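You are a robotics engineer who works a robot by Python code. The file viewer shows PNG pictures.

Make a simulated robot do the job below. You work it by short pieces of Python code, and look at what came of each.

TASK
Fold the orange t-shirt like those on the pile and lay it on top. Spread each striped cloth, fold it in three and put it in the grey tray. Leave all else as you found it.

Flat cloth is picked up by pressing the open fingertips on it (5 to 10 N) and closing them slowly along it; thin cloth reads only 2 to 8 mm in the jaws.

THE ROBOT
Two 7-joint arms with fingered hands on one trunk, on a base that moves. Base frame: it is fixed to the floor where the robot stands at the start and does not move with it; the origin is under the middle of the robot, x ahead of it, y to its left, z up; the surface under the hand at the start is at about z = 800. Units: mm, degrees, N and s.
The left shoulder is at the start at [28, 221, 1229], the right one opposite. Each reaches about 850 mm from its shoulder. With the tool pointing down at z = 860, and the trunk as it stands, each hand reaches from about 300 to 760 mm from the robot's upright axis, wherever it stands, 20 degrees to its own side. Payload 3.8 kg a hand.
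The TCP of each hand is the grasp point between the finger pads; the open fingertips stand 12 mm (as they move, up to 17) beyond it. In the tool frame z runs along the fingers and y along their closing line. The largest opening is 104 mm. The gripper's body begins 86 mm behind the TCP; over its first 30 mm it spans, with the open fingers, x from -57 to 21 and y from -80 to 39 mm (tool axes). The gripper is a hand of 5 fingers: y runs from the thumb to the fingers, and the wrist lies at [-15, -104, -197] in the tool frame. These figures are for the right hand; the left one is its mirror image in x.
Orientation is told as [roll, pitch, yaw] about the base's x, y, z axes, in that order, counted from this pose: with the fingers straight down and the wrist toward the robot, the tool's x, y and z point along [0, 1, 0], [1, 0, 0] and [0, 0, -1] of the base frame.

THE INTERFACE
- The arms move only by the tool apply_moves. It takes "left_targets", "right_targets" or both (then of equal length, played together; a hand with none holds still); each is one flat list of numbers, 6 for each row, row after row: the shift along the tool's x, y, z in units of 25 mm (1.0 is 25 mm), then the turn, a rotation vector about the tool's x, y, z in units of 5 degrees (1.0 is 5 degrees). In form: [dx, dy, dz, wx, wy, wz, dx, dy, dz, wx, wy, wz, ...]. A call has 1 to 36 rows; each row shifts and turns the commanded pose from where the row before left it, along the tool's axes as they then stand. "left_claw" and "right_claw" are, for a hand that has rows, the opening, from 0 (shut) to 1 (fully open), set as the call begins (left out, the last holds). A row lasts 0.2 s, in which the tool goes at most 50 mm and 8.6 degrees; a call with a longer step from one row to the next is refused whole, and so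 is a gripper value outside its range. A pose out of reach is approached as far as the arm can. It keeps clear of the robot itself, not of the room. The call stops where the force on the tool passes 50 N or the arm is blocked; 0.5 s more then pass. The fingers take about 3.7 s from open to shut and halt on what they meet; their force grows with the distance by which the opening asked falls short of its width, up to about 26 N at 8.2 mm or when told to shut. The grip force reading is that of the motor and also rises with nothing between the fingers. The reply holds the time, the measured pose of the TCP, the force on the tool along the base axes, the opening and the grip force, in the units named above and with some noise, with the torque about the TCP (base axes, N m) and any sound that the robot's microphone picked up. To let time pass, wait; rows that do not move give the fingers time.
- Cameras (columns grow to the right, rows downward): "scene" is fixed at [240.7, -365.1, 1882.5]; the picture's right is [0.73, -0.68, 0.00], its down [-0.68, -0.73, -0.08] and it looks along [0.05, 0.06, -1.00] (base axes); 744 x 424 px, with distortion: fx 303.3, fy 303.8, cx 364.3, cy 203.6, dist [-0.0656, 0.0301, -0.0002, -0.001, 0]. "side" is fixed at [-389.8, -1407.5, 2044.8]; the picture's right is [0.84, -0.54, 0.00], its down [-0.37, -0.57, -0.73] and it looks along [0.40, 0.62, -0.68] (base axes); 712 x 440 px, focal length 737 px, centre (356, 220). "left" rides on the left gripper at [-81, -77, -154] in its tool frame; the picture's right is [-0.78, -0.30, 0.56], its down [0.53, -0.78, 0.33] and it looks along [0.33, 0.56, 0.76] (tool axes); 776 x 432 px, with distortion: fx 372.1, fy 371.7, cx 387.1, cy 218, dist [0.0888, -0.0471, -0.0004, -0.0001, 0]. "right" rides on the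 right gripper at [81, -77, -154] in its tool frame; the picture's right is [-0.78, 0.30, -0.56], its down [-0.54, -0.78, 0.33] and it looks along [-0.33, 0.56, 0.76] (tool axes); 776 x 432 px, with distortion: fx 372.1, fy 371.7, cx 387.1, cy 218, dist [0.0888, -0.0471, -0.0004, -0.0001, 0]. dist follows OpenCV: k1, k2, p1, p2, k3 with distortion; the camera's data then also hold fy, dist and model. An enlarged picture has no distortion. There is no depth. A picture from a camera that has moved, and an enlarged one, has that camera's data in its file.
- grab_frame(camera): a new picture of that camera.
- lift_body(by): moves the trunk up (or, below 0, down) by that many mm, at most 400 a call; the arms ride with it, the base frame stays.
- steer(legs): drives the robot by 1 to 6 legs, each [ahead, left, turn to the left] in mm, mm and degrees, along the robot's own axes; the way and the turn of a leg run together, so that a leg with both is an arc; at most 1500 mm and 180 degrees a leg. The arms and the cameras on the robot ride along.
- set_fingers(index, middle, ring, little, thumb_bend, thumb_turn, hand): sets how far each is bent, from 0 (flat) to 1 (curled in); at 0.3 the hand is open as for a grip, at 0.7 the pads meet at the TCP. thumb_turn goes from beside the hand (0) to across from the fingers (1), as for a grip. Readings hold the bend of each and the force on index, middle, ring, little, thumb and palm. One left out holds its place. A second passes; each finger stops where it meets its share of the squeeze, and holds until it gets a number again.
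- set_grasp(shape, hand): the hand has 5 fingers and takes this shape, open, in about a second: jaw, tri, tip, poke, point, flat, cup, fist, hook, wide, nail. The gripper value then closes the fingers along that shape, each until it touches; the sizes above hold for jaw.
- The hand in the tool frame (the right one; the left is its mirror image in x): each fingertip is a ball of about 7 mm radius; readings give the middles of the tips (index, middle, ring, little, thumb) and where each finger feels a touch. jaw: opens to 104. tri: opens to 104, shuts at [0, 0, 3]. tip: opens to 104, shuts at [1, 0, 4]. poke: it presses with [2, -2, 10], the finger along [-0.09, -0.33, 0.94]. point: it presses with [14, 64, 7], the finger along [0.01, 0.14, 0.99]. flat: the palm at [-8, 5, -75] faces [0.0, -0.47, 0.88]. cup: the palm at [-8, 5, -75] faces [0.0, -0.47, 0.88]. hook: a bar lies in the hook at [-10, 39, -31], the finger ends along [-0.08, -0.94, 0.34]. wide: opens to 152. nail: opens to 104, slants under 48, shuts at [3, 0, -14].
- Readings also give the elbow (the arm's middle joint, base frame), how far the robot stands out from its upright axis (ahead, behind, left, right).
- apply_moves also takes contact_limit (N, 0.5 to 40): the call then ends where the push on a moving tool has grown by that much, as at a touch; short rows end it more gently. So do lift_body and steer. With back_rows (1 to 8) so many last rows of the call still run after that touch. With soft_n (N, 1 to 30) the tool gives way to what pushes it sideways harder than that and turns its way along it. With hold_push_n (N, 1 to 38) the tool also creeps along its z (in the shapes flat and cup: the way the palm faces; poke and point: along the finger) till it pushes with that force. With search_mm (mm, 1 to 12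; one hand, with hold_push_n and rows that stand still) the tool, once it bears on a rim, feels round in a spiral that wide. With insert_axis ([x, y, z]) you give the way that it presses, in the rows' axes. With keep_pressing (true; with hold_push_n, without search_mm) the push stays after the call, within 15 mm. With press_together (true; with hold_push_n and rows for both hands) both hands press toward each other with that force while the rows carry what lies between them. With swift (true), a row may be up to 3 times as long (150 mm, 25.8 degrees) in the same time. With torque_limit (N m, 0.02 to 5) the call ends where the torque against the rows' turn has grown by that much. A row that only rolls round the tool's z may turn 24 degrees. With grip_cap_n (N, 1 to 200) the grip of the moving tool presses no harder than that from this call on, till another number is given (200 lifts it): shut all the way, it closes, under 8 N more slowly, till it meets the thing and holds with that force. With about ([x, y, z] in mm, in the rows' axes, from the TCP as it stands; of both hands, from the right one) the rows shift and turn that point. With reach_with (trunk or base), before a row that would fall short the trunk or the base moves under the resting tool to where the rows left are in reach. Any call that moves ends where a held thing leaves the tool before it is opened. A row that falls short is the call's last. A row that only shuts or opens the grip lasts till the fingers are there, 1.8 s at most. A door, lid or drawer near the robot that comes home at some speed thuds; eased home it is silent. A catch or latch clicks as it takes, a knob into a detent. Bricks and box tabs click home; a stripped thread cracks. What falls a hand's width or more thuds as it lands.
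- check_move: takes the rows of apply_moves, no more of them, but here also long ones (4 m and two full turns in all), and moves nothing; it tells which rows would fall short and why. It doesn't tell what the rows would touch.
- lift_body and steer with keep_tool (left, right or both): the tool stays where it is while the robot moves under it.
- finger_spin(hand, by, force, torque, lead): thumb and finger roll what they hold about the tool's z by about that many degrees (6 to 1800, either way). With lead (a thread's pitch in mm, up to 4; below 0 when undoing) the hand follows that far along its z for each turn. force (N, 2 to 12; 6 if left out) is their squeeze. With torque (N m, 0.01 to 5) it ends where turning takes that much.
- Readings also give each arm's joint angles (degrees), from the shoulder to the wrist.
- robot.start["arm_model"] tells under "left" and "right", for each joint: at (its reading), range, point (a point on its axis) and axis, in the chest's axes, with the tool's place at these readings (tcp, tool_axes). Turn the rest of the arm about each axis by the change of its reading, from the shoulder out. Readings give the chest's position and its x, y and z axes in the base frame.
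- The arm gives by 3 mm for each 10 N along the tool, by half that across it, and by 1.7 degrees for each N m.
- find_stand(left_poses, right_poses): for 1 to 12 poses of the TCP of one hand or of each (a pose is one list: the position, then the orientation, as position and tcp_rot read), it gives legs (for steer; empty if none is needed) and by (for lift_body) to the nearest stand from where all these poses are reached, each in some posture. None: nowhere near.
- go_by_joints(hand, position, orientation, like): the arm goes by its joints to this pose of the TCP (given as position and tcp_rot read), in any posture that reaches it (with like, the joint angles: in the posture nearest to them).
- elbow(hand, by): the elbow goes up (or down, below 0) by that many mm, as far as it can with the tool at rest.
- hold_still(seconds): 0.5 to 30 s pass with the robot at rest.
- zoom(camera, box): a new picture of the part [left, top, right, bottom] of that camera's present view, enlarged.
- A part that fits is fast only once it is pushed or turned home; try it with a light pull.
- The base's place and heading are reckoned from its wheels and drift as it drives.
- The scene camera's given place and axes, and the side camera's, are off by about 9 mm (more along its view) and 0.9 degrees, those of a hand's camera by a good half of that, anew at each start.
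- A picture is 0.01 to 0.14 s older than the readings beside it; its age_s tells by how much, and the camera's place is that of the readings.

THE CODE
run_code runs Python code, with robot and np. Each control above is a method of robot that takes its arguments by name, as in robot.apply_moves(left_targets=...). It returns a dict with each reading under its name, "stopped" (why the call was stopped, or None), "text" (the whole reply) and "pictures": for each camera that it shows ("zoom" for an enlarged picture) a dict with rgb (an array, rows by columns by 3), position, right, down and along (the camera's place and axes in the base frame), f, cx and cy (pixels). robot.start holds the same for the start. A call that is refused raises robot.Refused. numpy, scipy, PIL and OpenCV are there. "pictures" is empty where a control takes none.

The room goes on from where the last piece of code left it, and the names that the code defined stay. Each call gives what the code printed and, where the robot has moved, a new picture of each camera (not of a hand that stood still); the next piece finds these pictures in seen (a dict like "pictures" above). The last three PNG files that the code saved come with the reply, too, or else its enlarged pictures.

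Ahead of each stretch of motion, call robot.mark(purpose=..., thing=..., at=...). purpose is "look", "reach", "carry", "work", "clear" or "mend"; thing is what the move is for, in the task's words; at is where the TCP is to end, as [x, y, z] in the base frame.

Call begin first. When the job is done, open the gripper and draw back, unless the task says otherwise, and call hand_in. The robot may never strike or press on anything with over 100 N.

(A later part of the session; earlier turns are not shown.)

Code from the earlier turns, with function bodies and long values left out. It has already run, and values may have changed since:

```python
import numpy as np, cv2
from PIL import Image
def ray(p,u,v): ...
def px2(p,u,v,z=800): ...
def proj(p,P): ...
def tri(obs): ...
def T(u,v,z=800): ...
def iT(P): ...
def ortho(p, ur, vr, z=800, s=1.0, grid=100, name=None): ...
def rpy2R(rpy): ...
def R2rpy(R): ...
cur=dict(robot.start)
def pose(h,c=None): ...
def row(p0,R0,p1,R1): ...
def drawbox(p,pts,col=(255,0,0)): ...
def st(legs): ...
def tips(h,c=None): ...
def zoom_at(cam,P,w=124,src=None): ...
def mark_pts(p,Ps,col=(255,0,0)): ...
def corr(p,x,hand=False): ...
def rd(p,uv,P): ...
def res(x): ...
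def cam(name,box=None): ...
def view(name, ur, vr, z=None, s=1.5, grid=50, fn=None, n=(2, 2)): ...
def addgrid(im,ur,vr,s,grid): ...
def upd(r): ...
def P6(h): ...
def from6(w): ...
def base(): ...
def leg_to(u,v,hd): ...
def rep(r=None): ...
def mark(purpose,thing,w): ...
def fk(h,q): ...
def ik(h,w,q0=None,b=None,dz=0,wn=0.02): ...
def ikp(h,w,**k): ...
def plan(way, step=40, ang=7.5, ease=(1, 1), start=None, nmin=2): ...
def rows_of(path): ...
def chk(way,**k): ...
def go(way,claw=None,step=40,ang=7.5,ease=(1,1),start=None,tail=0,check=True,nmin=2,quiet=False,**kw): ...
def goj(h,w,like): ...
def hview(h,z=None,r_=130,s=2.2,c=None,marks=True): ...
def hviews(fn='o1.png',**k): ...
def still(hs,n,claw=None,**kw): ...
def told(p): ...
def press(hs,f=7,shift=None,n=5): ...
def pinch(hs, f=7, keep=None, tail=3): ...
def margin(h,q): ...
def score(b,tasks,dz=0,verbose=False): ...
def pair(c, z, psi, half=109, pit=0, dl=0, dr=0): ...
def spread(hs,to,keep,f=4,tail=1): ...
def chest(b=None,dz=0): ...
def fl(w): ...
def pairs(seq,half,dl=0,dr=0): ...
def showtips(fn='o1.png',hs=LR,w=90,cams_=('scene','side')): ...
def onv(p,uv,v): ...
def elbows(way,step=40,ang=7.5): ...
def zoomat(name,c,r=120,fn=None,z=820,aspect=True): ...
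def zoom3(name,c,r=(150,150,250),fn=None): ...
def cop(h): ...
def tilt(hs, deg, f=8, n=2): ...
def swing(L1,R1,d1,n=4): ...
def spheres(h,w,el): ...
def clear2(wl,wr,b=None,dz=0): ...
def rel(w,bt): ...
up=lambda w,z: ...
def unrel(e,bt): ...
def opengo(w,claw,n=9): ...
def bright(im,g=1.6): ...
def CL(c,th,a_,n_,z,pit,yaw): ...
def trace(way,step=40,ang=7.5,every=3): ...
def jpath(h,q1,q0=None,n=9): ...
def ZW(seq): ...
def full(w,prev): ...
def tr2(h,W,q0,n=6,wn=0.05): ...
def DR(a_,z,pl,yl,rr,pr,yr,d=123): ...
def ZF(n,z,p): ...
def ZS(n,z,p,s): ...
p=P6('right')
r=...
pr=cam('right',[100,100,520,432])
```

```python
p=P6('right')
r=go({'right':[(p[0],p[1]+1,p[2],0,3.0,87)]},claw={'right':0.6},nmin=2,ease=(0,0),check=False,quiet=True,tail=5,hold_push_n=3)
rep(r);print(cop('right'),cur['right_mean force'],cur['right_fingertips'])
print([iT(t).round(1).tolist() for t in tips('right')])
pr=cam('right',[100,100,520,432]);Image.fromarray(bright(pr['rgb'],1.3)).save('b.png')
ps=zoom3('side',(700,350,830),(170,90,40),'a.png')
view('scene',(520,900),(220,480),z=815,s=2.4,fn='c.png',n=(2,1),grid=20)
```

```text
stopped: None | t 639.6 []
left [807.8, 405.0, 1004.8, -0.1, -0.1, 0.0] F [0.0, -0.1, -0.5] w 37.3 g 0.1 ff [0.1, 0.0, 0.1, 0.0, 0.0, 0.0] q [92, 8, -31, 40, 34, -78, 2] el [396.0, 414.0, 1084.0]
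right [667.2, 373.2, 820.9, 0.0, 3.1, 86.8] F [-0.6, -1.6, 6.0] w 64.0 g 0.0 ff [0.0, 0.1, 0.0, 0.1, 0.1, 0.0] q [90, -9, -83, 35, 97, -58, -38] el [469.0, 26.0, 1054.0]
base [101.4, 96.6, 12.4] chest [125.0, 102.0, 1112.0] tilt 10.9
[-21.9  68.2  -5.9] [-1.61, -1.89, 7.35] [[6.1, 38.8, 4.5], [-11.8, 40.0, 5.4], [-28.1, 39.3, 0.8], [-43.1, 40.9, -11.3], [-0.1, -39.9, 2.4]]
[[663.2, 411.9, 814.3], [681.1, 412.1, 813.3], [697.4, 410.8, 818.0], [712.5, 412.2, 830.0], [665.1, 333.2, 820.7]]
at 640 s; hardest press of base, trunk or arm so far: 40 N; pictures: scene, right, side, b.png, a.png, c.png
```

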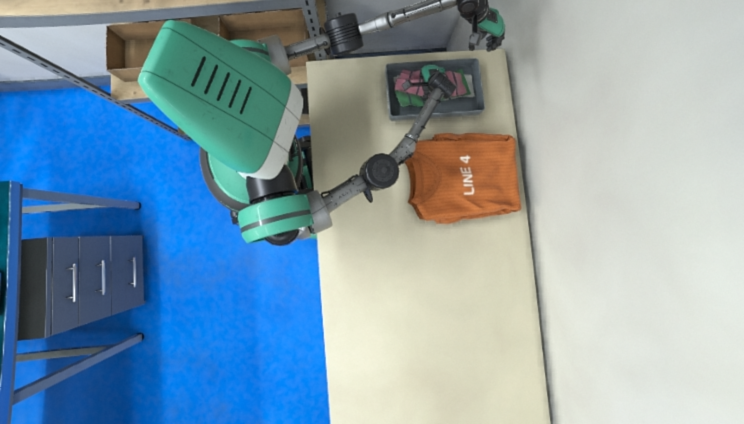

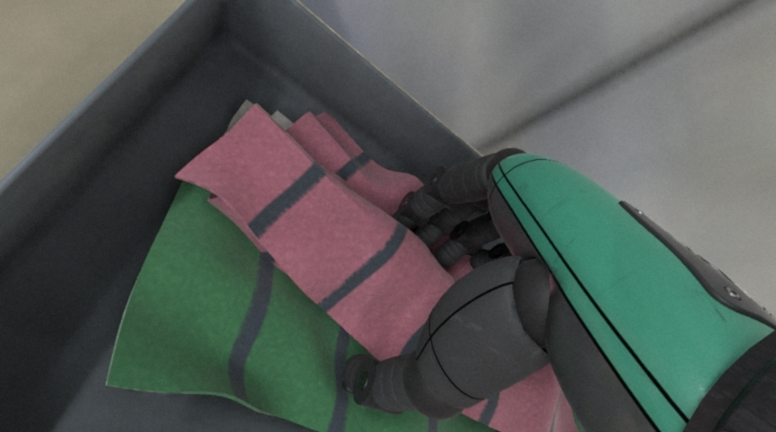

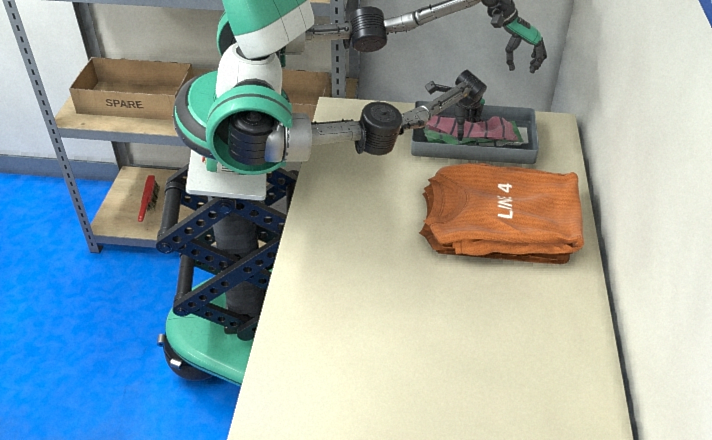

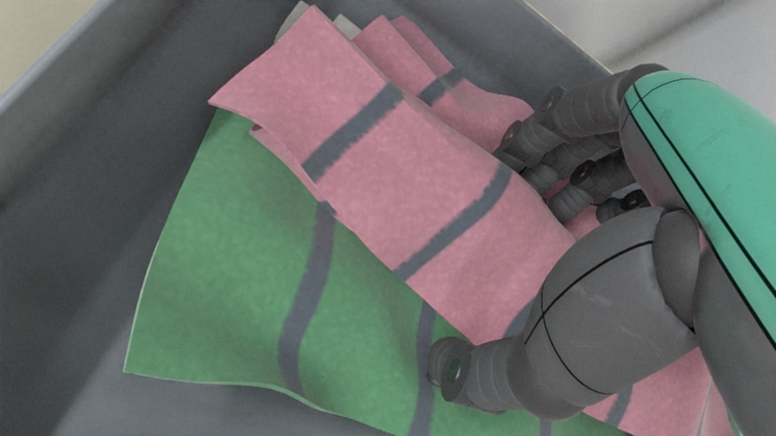

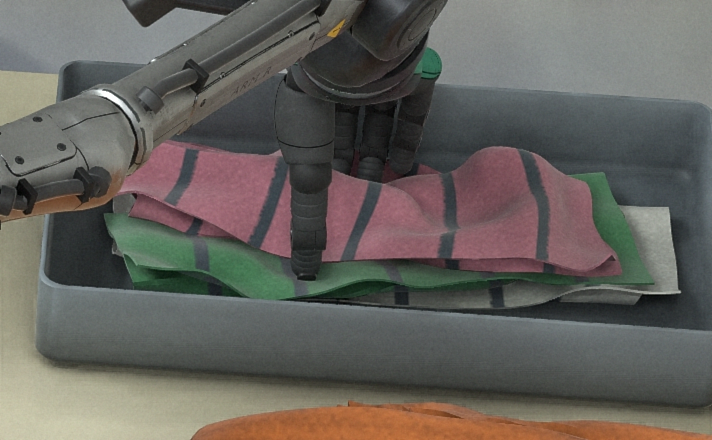

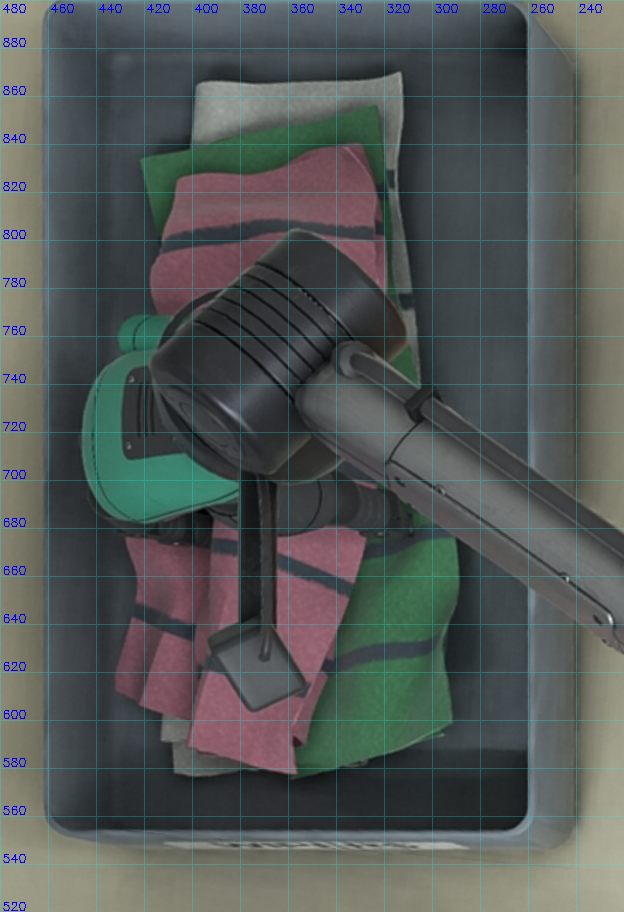

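```python
p=P6('right')
mark('mend','striped cloths in the grey tray',(p[0],p[1]-20,p[2]))
r=go({'right':[(p[0],p[1]-20,p[2],0,3.0,87)]},nmin=4,ease=(0,0),check=False,quiet=True,tail=1,hold_push_n=5)
rep(r)
mark('clear','pink striped cloth',(640,335,925))
r=go({'right':[(p[0],p[1]-20,850,0,3,87),(640,335,925,0,0,84)]})
pr=cam('right',[140,130,560,432]);Image.fromarray(bright(pr['rgb'],1.3)).save('b.png')
ps=zoom3('side',(700,350,830),(170,90,40),'a.png')
view('scene',(520,900),(220,480),z=815,s=2.4,fn='c.png',n=(2,1),grid=20)
```

```text
stopped: None | t 640.8 []
left [807.9, 405.3, 1004.6, -0.1, -0.1, 0.0] F [0.2, 0.0, -0.4] w 37.3 g 0.1 ff [0.0, 0.1, 0.0, 0.1, 0.0, 0.0] q [92, 8, -31, 40, 34, -78, 2] el [396.0, 414.0, 1084.0]
right [666.6, 354.7, 820.7, 0.2, 3.0, 87.5] F [0.6, 0.8, 4.1] w 62.7 g 0.0 ff [0.1, 0.0, 0.0, 0.1, 0.0, 0.1] q [89, -3, -83, 43, 96, -58, -36] el [479.0, -1.0, 1050.0]
base [101.3, 96.5, 12.4] chest [125.0, 102.0, 1112.0] tilt 10.9
rows 5 ['every row is in reach']
stopped: None | t 642.2 []
left [807.8, 405.3, 1004.2, -0.1, 0.0, 0.0] F [0.2, -0.1, -0.4] w 37.3 g 0.0 ff [0.0, 0.0, 0.1, 0.1, 0.1, 0.1] q [92, 8, -31, 40, 34, -78, 2] el [396.0, 414.0, 1084.0]
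right [639.3, 334.0, 923.2, -0.1, 0.7, 83.9] F [-0.8, -0.6, -0.2] w 62.4 g 0.0 ff [0.0, 0.0, 0.0, 0.0, 0.0, 0.0] q [98, 10, -82, 68, 94, -61, -16] el [501.0, -65.0, 1092.0]
base [101.3, 96.5, 12.4] chest [126.0, 103.0, 1111.0] tilt 11.0
at 642 s; hardest press of base, trunk or arm so far: 40 N; pictures: scene, right, side, b.png, a.png, c.png
```

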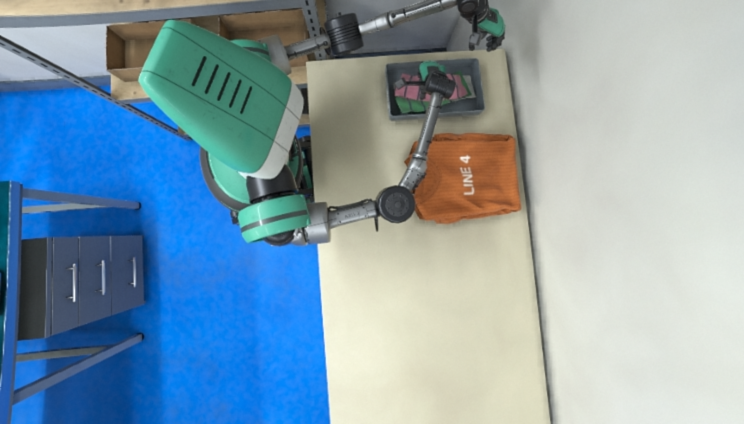

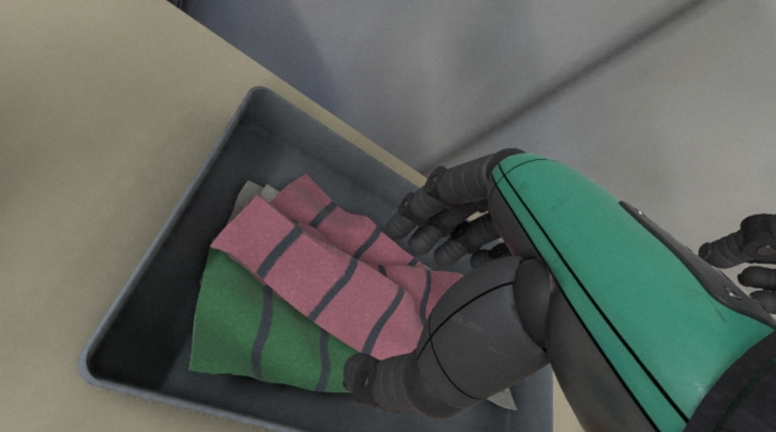

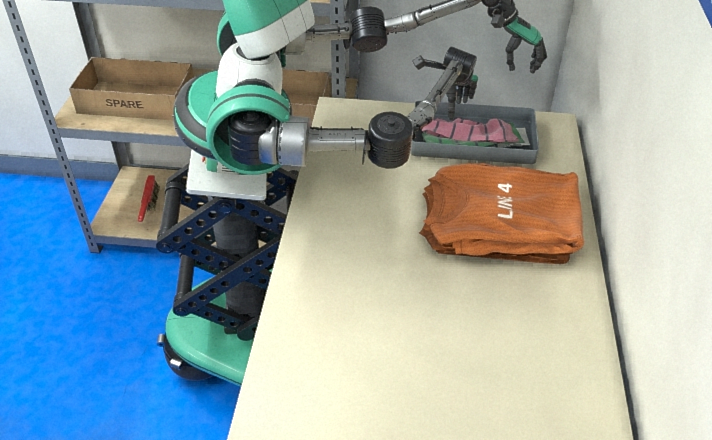

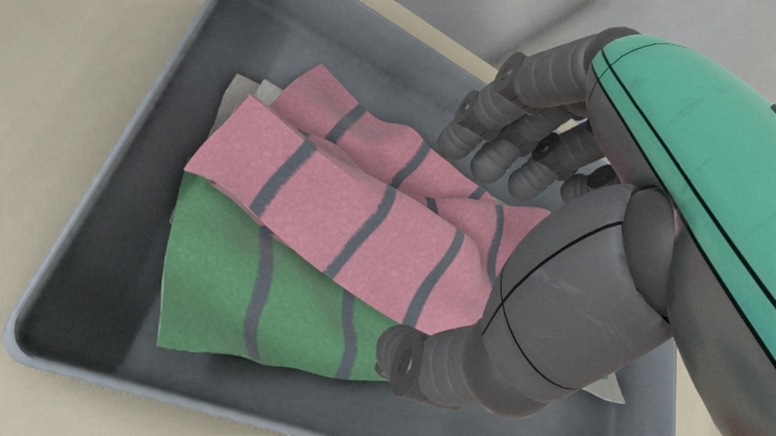

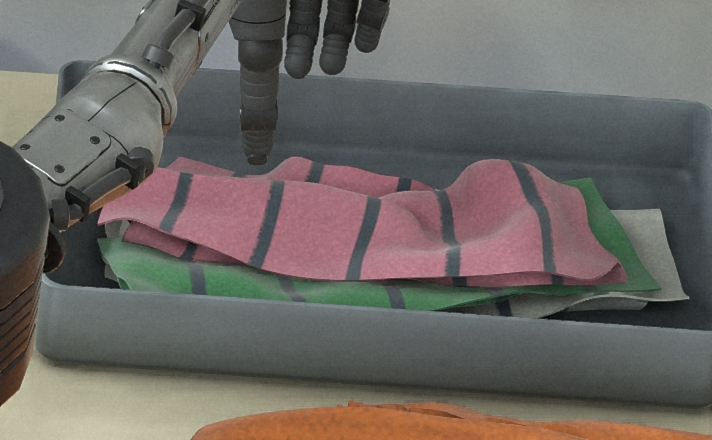

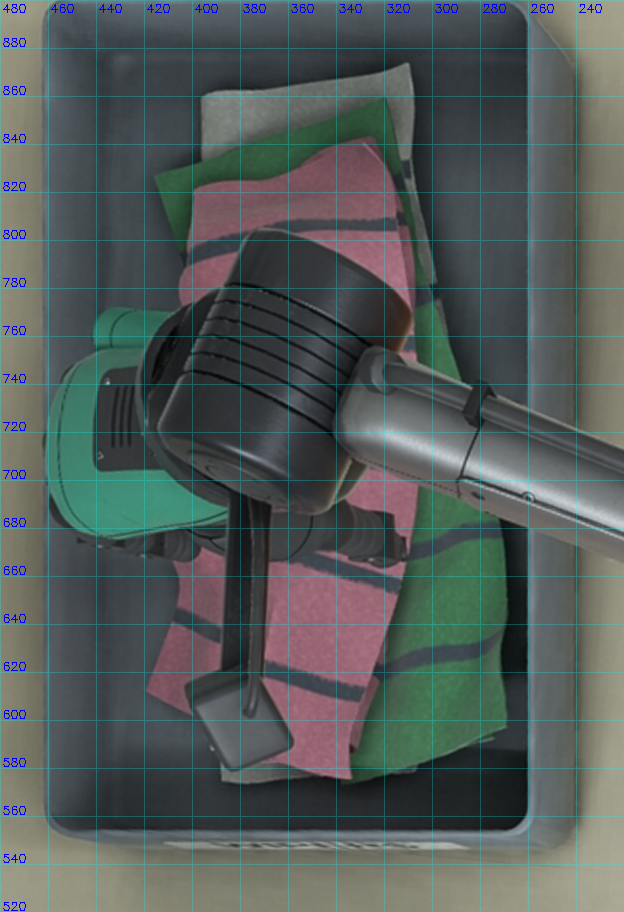

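```python
pr=cam('right',[190,150,480,330])
ims_=[]
for z_ in (803,815):
    im=ortho(pr,(540,740),(300,470),z_,3.0,grid=0);im=addgrid(bright(im,1.2),(540,740),(300,470),3.0,20);ims_.append(im)
Image.fromarray(np.hstack(ims_)).save('b.png')
Image.fromarray(bright(pr['rgb'],1.3)).save('a.png')
def tcp_for(tip,loc,rot):
    R=from6((0,0,0)+tuple(rot))[1]
    return tuple(np.round(iT(T(*tip)-R@np.array(loc,float)),1))+tuple(rot)
loc=(6.1,38.8,4.5)
A_=tcp_for((613,421,830),loc,(0,15,74));B_=tcp_for((613,421,812),loc,(0,15,74));C_=tcp_for((578,414,812),loc,(0,15,88))
print(A_,B_,C_)
for w_ in (B_,C_):
    p_,R_=from6(w_);print([iT(p_+R_@np.array(t)).round().tolist() for t in cur['right_fingertips']])
print(chk({'right':[A_,B_,C_]}))
print(clear2(tuple(P6('left')),B_),clear2(tuple(P6('left')),C_))
```

```text
(np.float64(608.9), np.float64(384.4), np.float64(844.4), 0, 15, 74) (np.float64(608.9), np.float64(384.4), np.float64(826.4), 0, 15, 74) (np.float64(582.8), np.float64(377.5), np.float64(826.4), 0, 15, 88)
[[613.0, 419.0, 813.0], [629.0, 415.0, 813.0], [646.0, 413.0, 816.0], [662.0, 413.0, 827.0], [598.0, 347.0, 834.0]]
[[579.0, 412.0, 813.0], [595.0, 413.0, 813.0], [612.0, 414.0, 816.0], [627.0, 418.0, 827.0], [582.0, 338.0, 834.0]]
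rows 8 ['every row is in reach']
True
{'mL': 21, 'mR': 7, 'gap': 50, 'ij': (15, 6), 'eL': [399.0, 401.0, 1077.0], 'eR': [439.0, 53.0, 1008.0]} {'mL': 21, 'mR': 9, 'gap': 42, 'ij': (15, 6), 'eL': [399.0, 401.0, 1077.0], 'eR': [439.0, 43.0, 992.0]}
at 642 s; hardest press of base, trunk or arm so far: 40 N; pictures: scene, side, b.png, a.png
```

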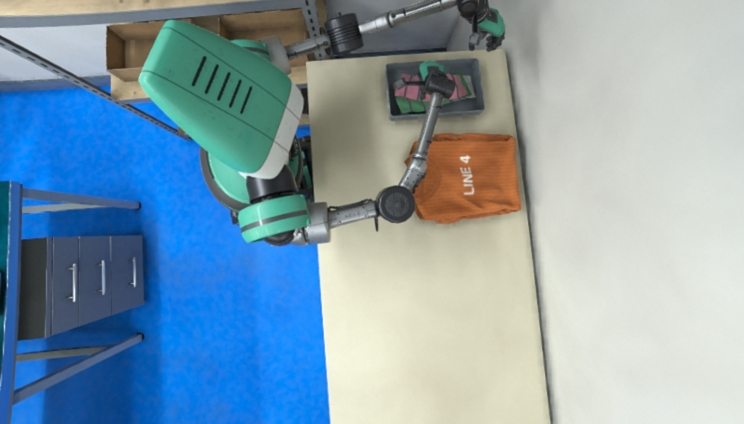

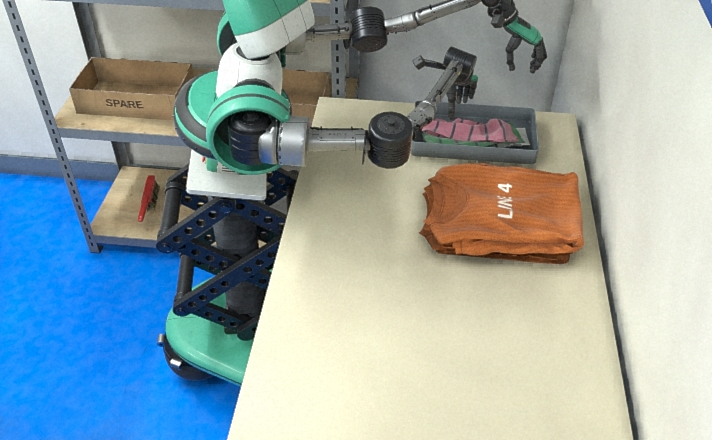

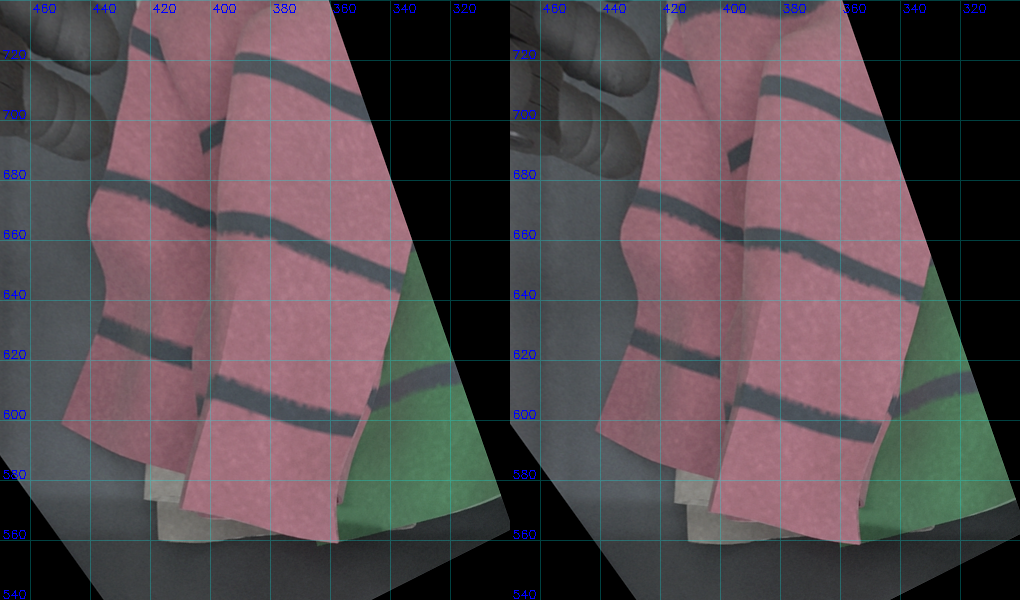

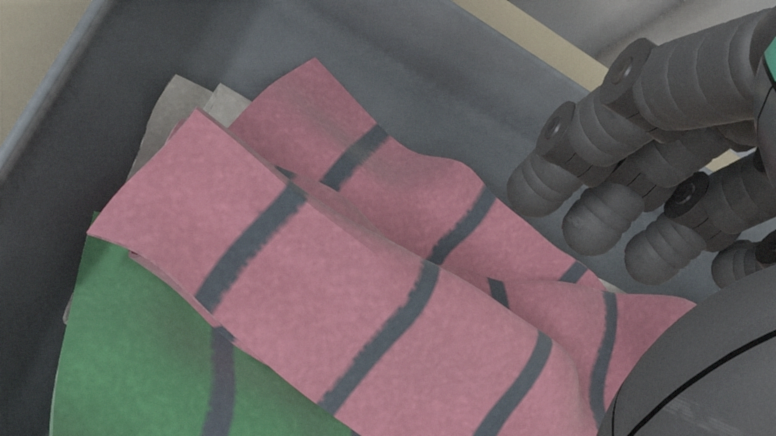

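```python
loc=(6,49,4.5)
A_=tcp_for((607,434,842),loc,(0,10,75));B_=tcp_for((607,434,816),loc,(0,10,75));C_=tcp_for((578,430,812),loc,(0,10,88))
if chk({'right':[A_,B_,C_]}):
    mark('mend','pink striped cloth',C_)
    r=go({'right':[A_,B_]},claw={'right':0.8},check=False,quiet=True)
    r=press(['right'],3,n=4)
    rep(r);print(cop('right'),cur['right_mean force'])
    print([iT(t).round(1).tolist() for t in tips('right')])
    pr=cam('right',[200,100,560,432]);Image.fromarray(bright(pr['rgb'],1.3)).save('b.png')
    ps=zoom3('side',(700,350,830),(170,90,40),'a.png')
```

```text
rows 7 ['every row is in reach']
stopped: None | t 644.9 []
left [807.7, 405.1, 1004.4, -0.1, 0.0, 0.0] F [0.2, -0.2, -0.4] w 37.3 g 0.1 ff [0.1, 0.0, 0.0, 0.1, 0.0, 0.0] q [92, 8, -31, 40, 34, -78, 2] el [396.0, 414.0, 1084.0]
right [600.2, 386.5, 824.5, 0.2, 9.8, 74.8] F [-0.6, -1.0, 2.3] w 81.8 g 0.0 ff [0.0, 0.0, 0.0, 0.0, 0.0, 0.0] q [94, -5, -91, 56, 85, -58, -1] el [478.0, 10.0, 1067.0]
base [101.4, 96.6, 12.4] chest [125.0, 102.0, 1111.0] tilt 11.0
[  9.3 141.   -2.1] [-0.52, -0.48, 0.22]
[[606.1, 434.0, 812.6], [623.8, 428.4, 812.5], [639.6, 425.6, 814.8], [654.8, 423.7, 830.3], [588.0, 338.0, 830.1]]
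at 645 s; hardest press of base, trunk or arm so far: 40 N; pictures: scene, right, side, b.png, a.png
```

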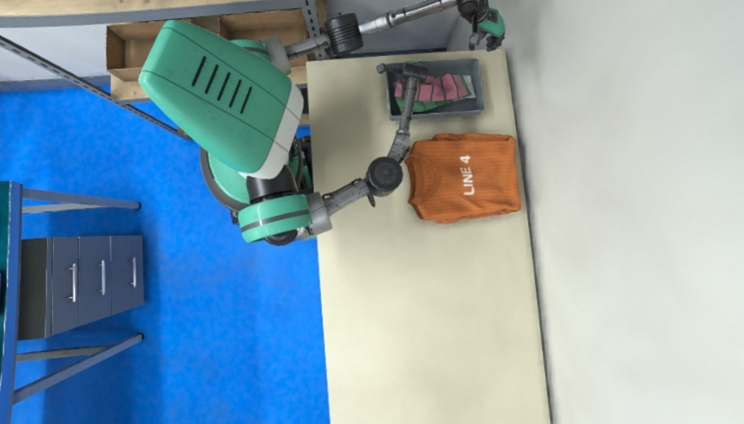

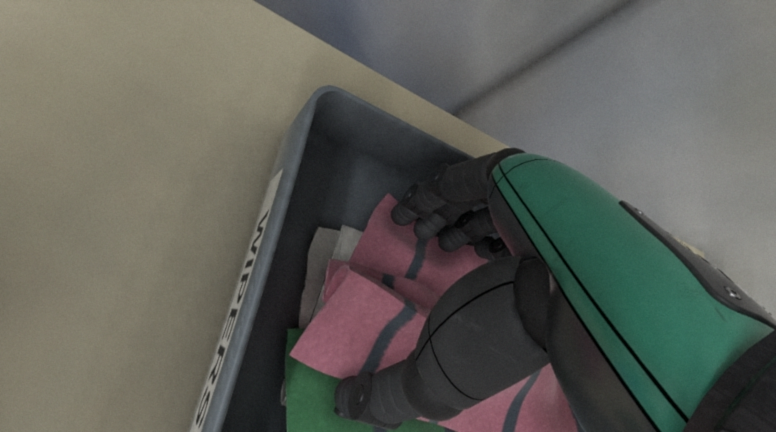

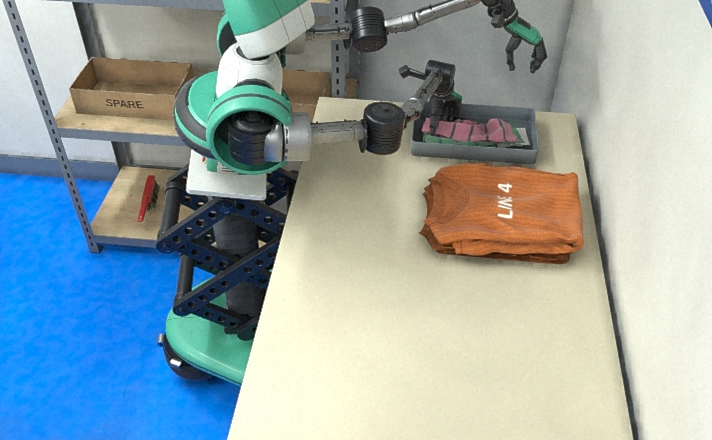

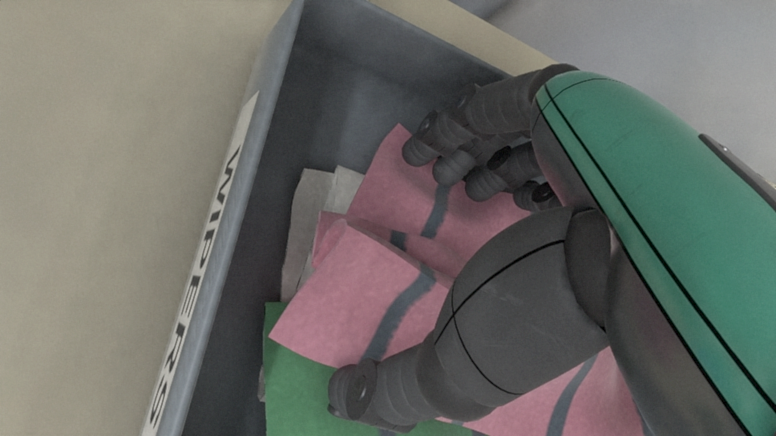

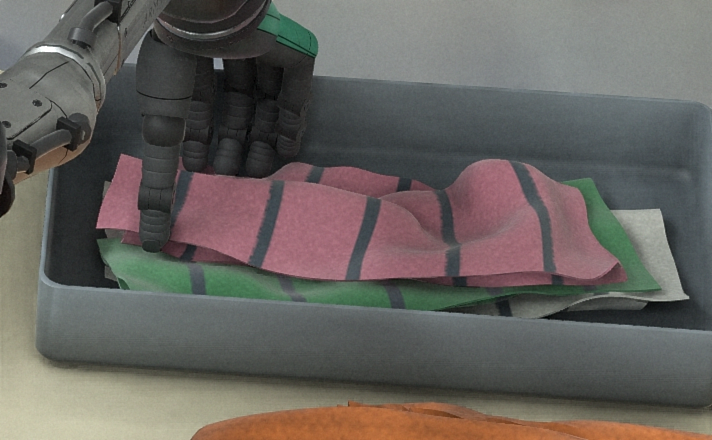

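```python
p=P6('right');C2=(C_[0],C_[1],p[2])+tuple(C_[3:])
r=go({'right':[C2]},nmin=5,ease=(0,0),check=False,quiet=True,tail=1,hold_push_n=3.5)
rep(r);print([iT(t).round(1).tolist() for t in tips('right')])
pr=cam('right',[200,100,560,432]);Image.fromarray(bright(pr['rgb'],1.3)).save('b.png')
ps=zoom3('side',(700,350,830),(170,90,40),'a.png')
view('scene',(520,900),(220,480),z=815,s=2.4,fn='c.png',n=(2,1),grid=20)
```

```text
stopped: None | t 646.6 []
left [807.7, 405.0, 1004.4, -0.1, 0.0, 0.0] F [0.1, -0.1, -0.4] w 37.3 g 0.1 ff [0.0, 0.1, 0.0, 0.0, 0.0, 0.0] q [92, 8, -31, 40, 34, -78, 2] el [396.0, 414.0, 1084.0]
right [582.9, 382.7, 824.5, 0.0, 9.5, 87.9] F [-0.3, -0.9, 3.7] w 81.8 g 0.1 ff [0.1, 0.1, 0.0, 0.0, 0.1, 0.1] q [92, -4, -89, 58, 88, -60, -16] el [479.0, 5.0, 1059.0]
base [101.3, 96.5, 12.4] chest [125.0, 102.0, 1111.0] tilt 11.0
[[577.9, 430.3, 812.8], [596.0, 429.0, 812.9], [612.4, 429.8, 815.1], [627.5, 431.3, 830.7], [582.0, 332.7, 829.8]]
at 647 s; hardest press of base, trunk or arm so far: 40 N; pictures: scene, right, side, b.png, a.png, c.png
```

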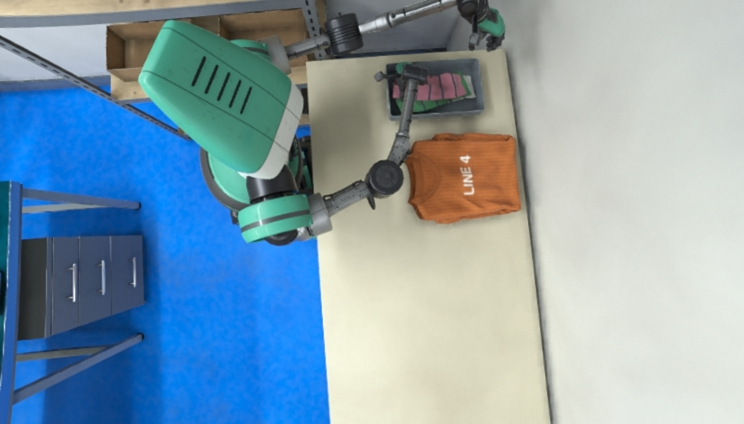

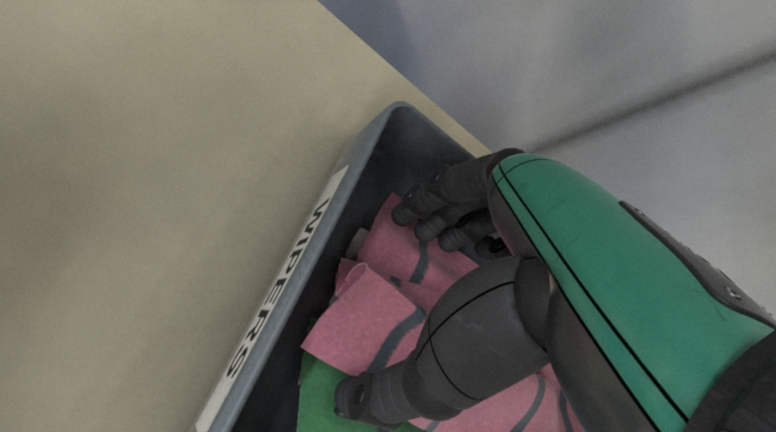

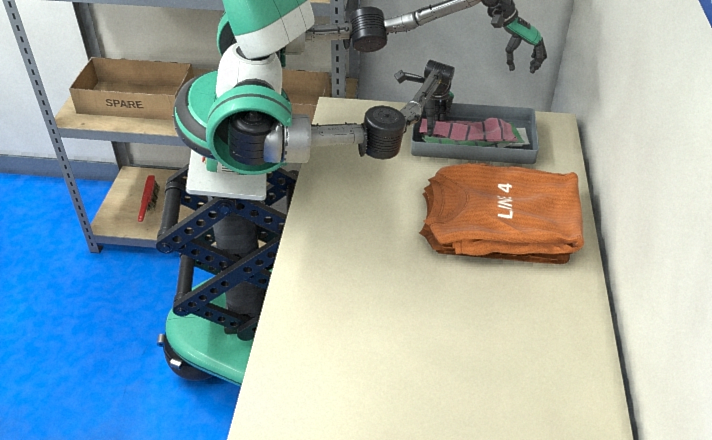

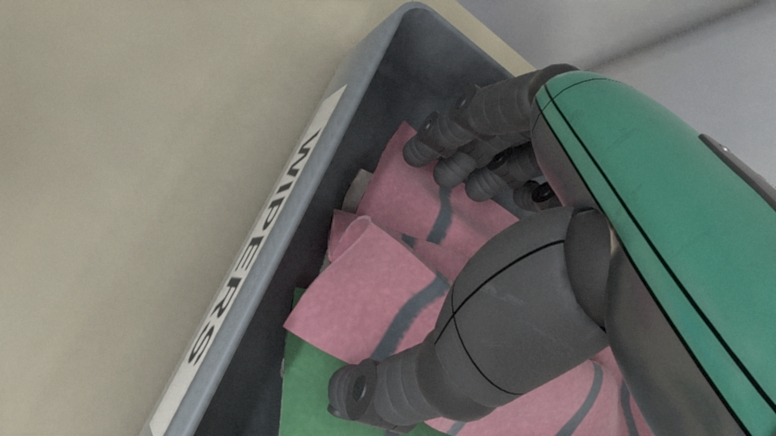

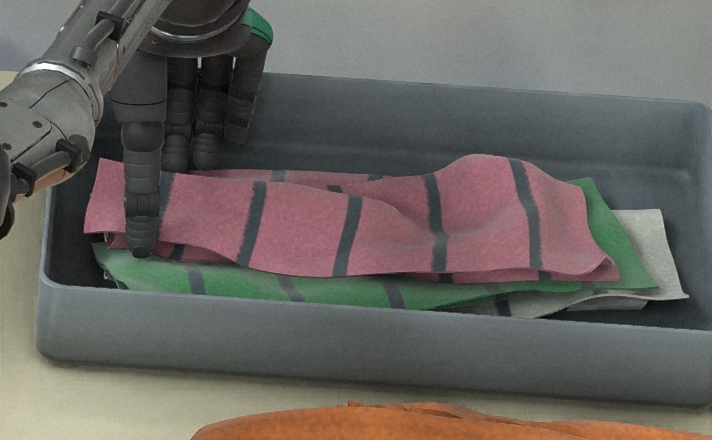

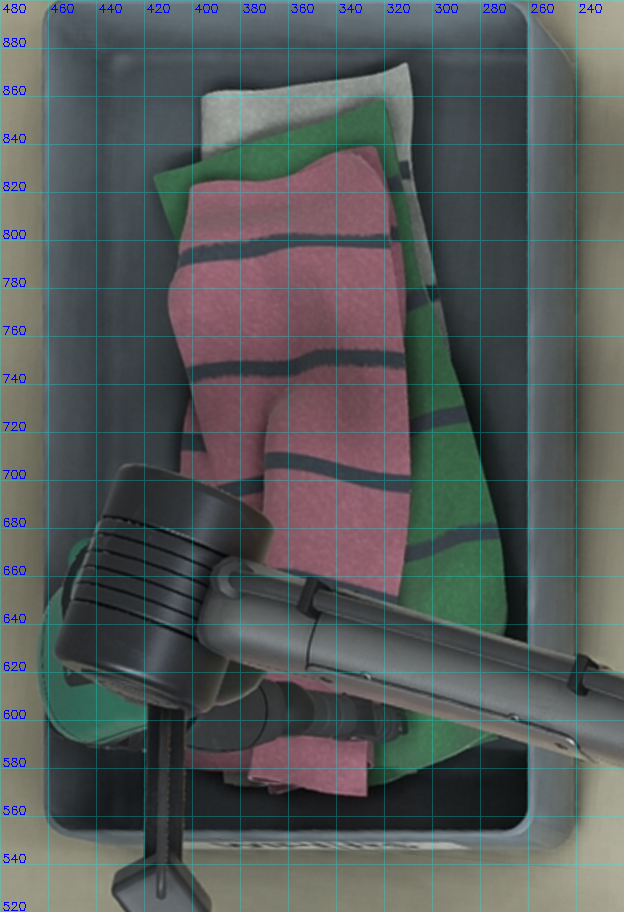

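```python
p=P6('right');pl_=tuple(P6('left'))
way={'right':[(p[0]+3,p[1]-2,862,0,8,88),(555,350,925,0,3,84),(470,270,955,0,0,70)],'left':[pl_]*3}
elbows({'right':way['right']})
mark('clear','pink striped cloth',way['right'][-1])
r=go(way,claw={'right':1,'left':1})
ps=zoom3('side',(700,350,830),(170,90,40),'a.png')
view('scene',(520,900),(220,480),z=815,s=2.4,fn='c.png',n=(2,1),grid=20)
view('scene',(540,1000),(-200,240),z=865,s=1.6,fn='b.png',n=(2,2),grid=50)
```

```text
right elbow v max 2.0 v min -154.0 z min 1065.0 last [500.0, -154.0, 1100.0]
rows 8 ['every row is in reach']
stopped: None | t 648.6 []
left [808.0, 405.2, 1003.9, -0.1, 0.0, 0.0] F [0.1, -0.2, -0.3] w 98.3 g 0.1 ff [0.0, 0.0, 0.0, 0.0, 0.1, 0.0] q [92, 8, -31, 40, 34, -78, 2] el [395.0, 413.0, 1085.0]
right [469.9, 270.2, 954.8, -0.1, 0.4, 70.0] F [-0.6, -0.1, -0.6] w 103.3 g 0.1 ff [0.0, 0.0, 0.1, 0.0, 0.0, 0.1] q [104, 28, -84, 119, 74, -65, 38] el [499.0, -156.0, 1123.0]
base [101.4, 96.6, 12.4] chest [126.0, 102.0, 1113.0] tilt 10.9
at 649 s; hardest press of base, trunk or arm so far: 40 N; pictures: scene, right, left, side, a.png, c.png, b.png
```

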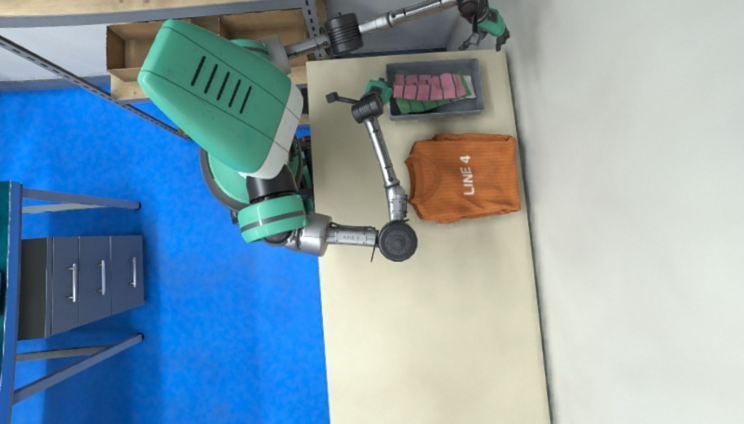

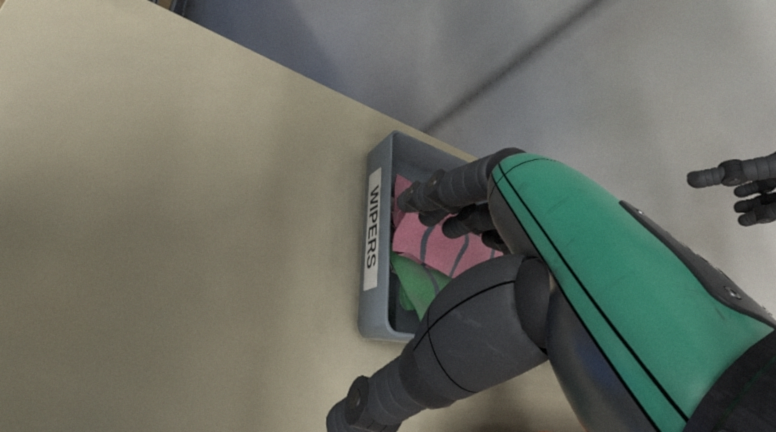

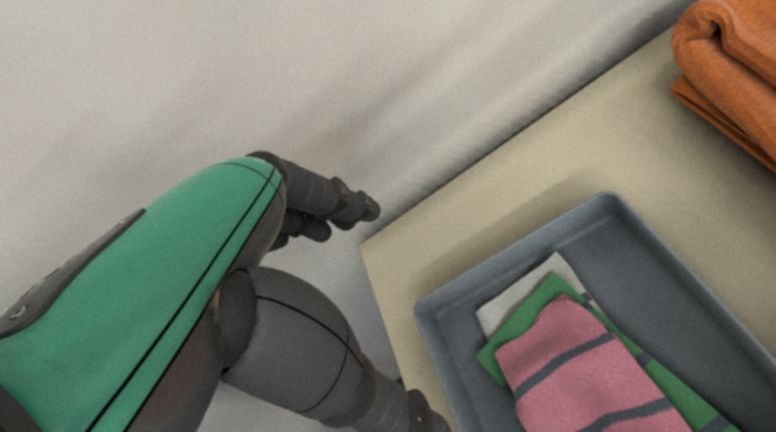

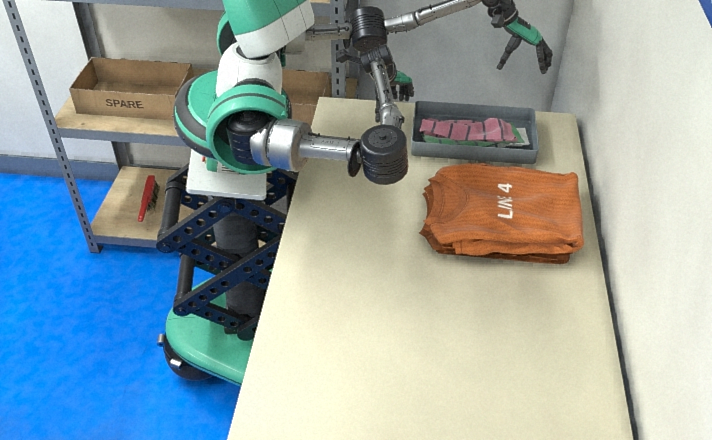

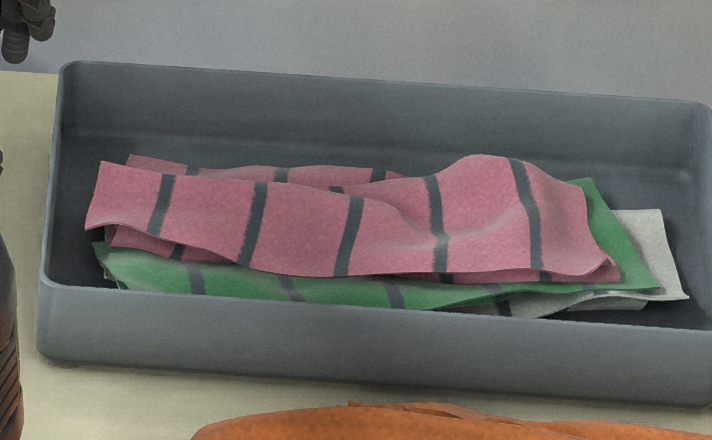

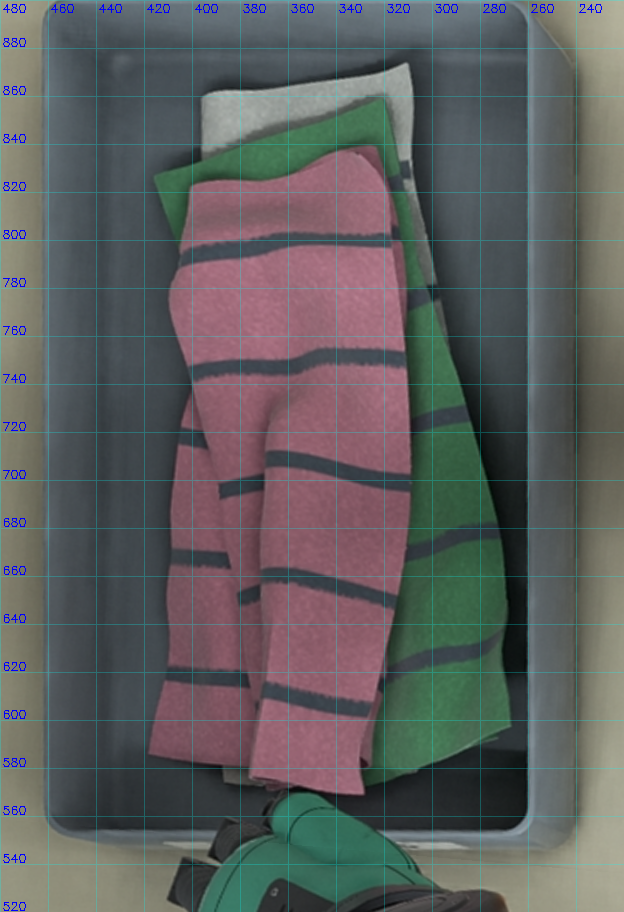

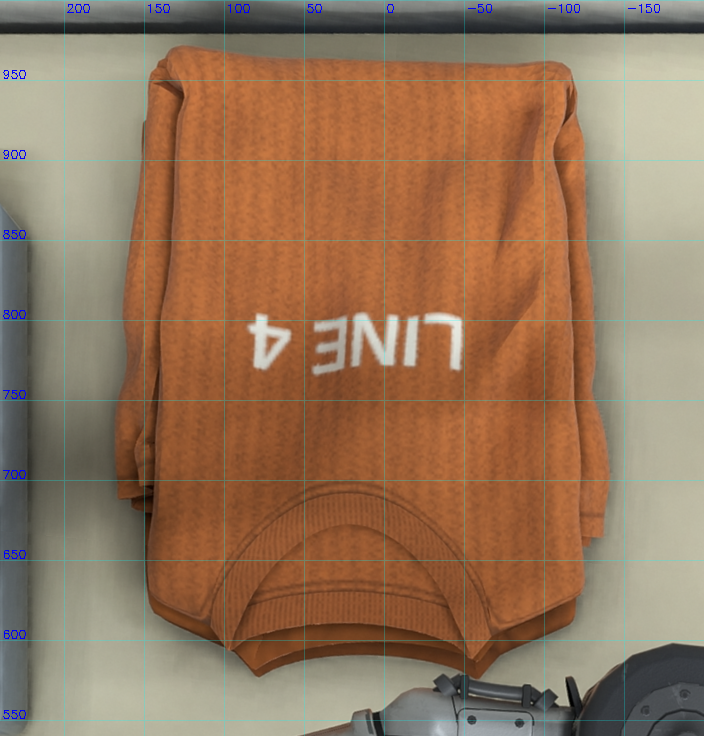

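```python
b_=base();lg=leg_to(b_[0]-260,b_[1]-110,b_[2])
pl_=P6('left')
mark('clear','striped cloths in the grey tray',(pl_[0]-260,pl_[1]-110,pl_[2]))
r=upd(robot.steer(legs=[lg]));rep(r)
s0=robot.start['pictures']
Image.fromarray(np.vstack([s0['scene']['rgb'],cam('scene')['rgb']])).save('a.png')
Image.fromarray(np.vstack([s0['side']['rgb'],cam('side')['rgb']])).save('b.png')
zoom3('side',(760,170,830),(230,320,40),'c.png')
```

```text
stopped: None | t 650.7 []
left [550.7, 295.9, 1001.6, -0.1, 0.1, 0.0] F [0.5, -0.3, -0.6] w 98.3 g 0.1 ff [0.0, 0.1, 0.0, 0.0, 0.0, 0.0] q [92, 8, -31, 40, 34, -78, 2] el [136.0, 303.0, 1084.0]
right [212.8, 160.2, 953.6, 0.1, 0.5, 70.1] F [-0.5, -0.1, -0.7] w 103.3 g 0.0 ff [0.0, 0.0, 0.0, 0.0, 0.0, 0.1] q [104, 28, -84, 119, 74, -65, 38] el [241.0, -266.0, 1123.0]
base [-159.5, -16.3, 12.5] chest [-132.0, -8.0, 1112.0] tilt 11.0
at 651 s; hardest press of base, trunk or arm so far: 40 N; pictures: scene, right, left, side, a.png, b.png, c.png
```

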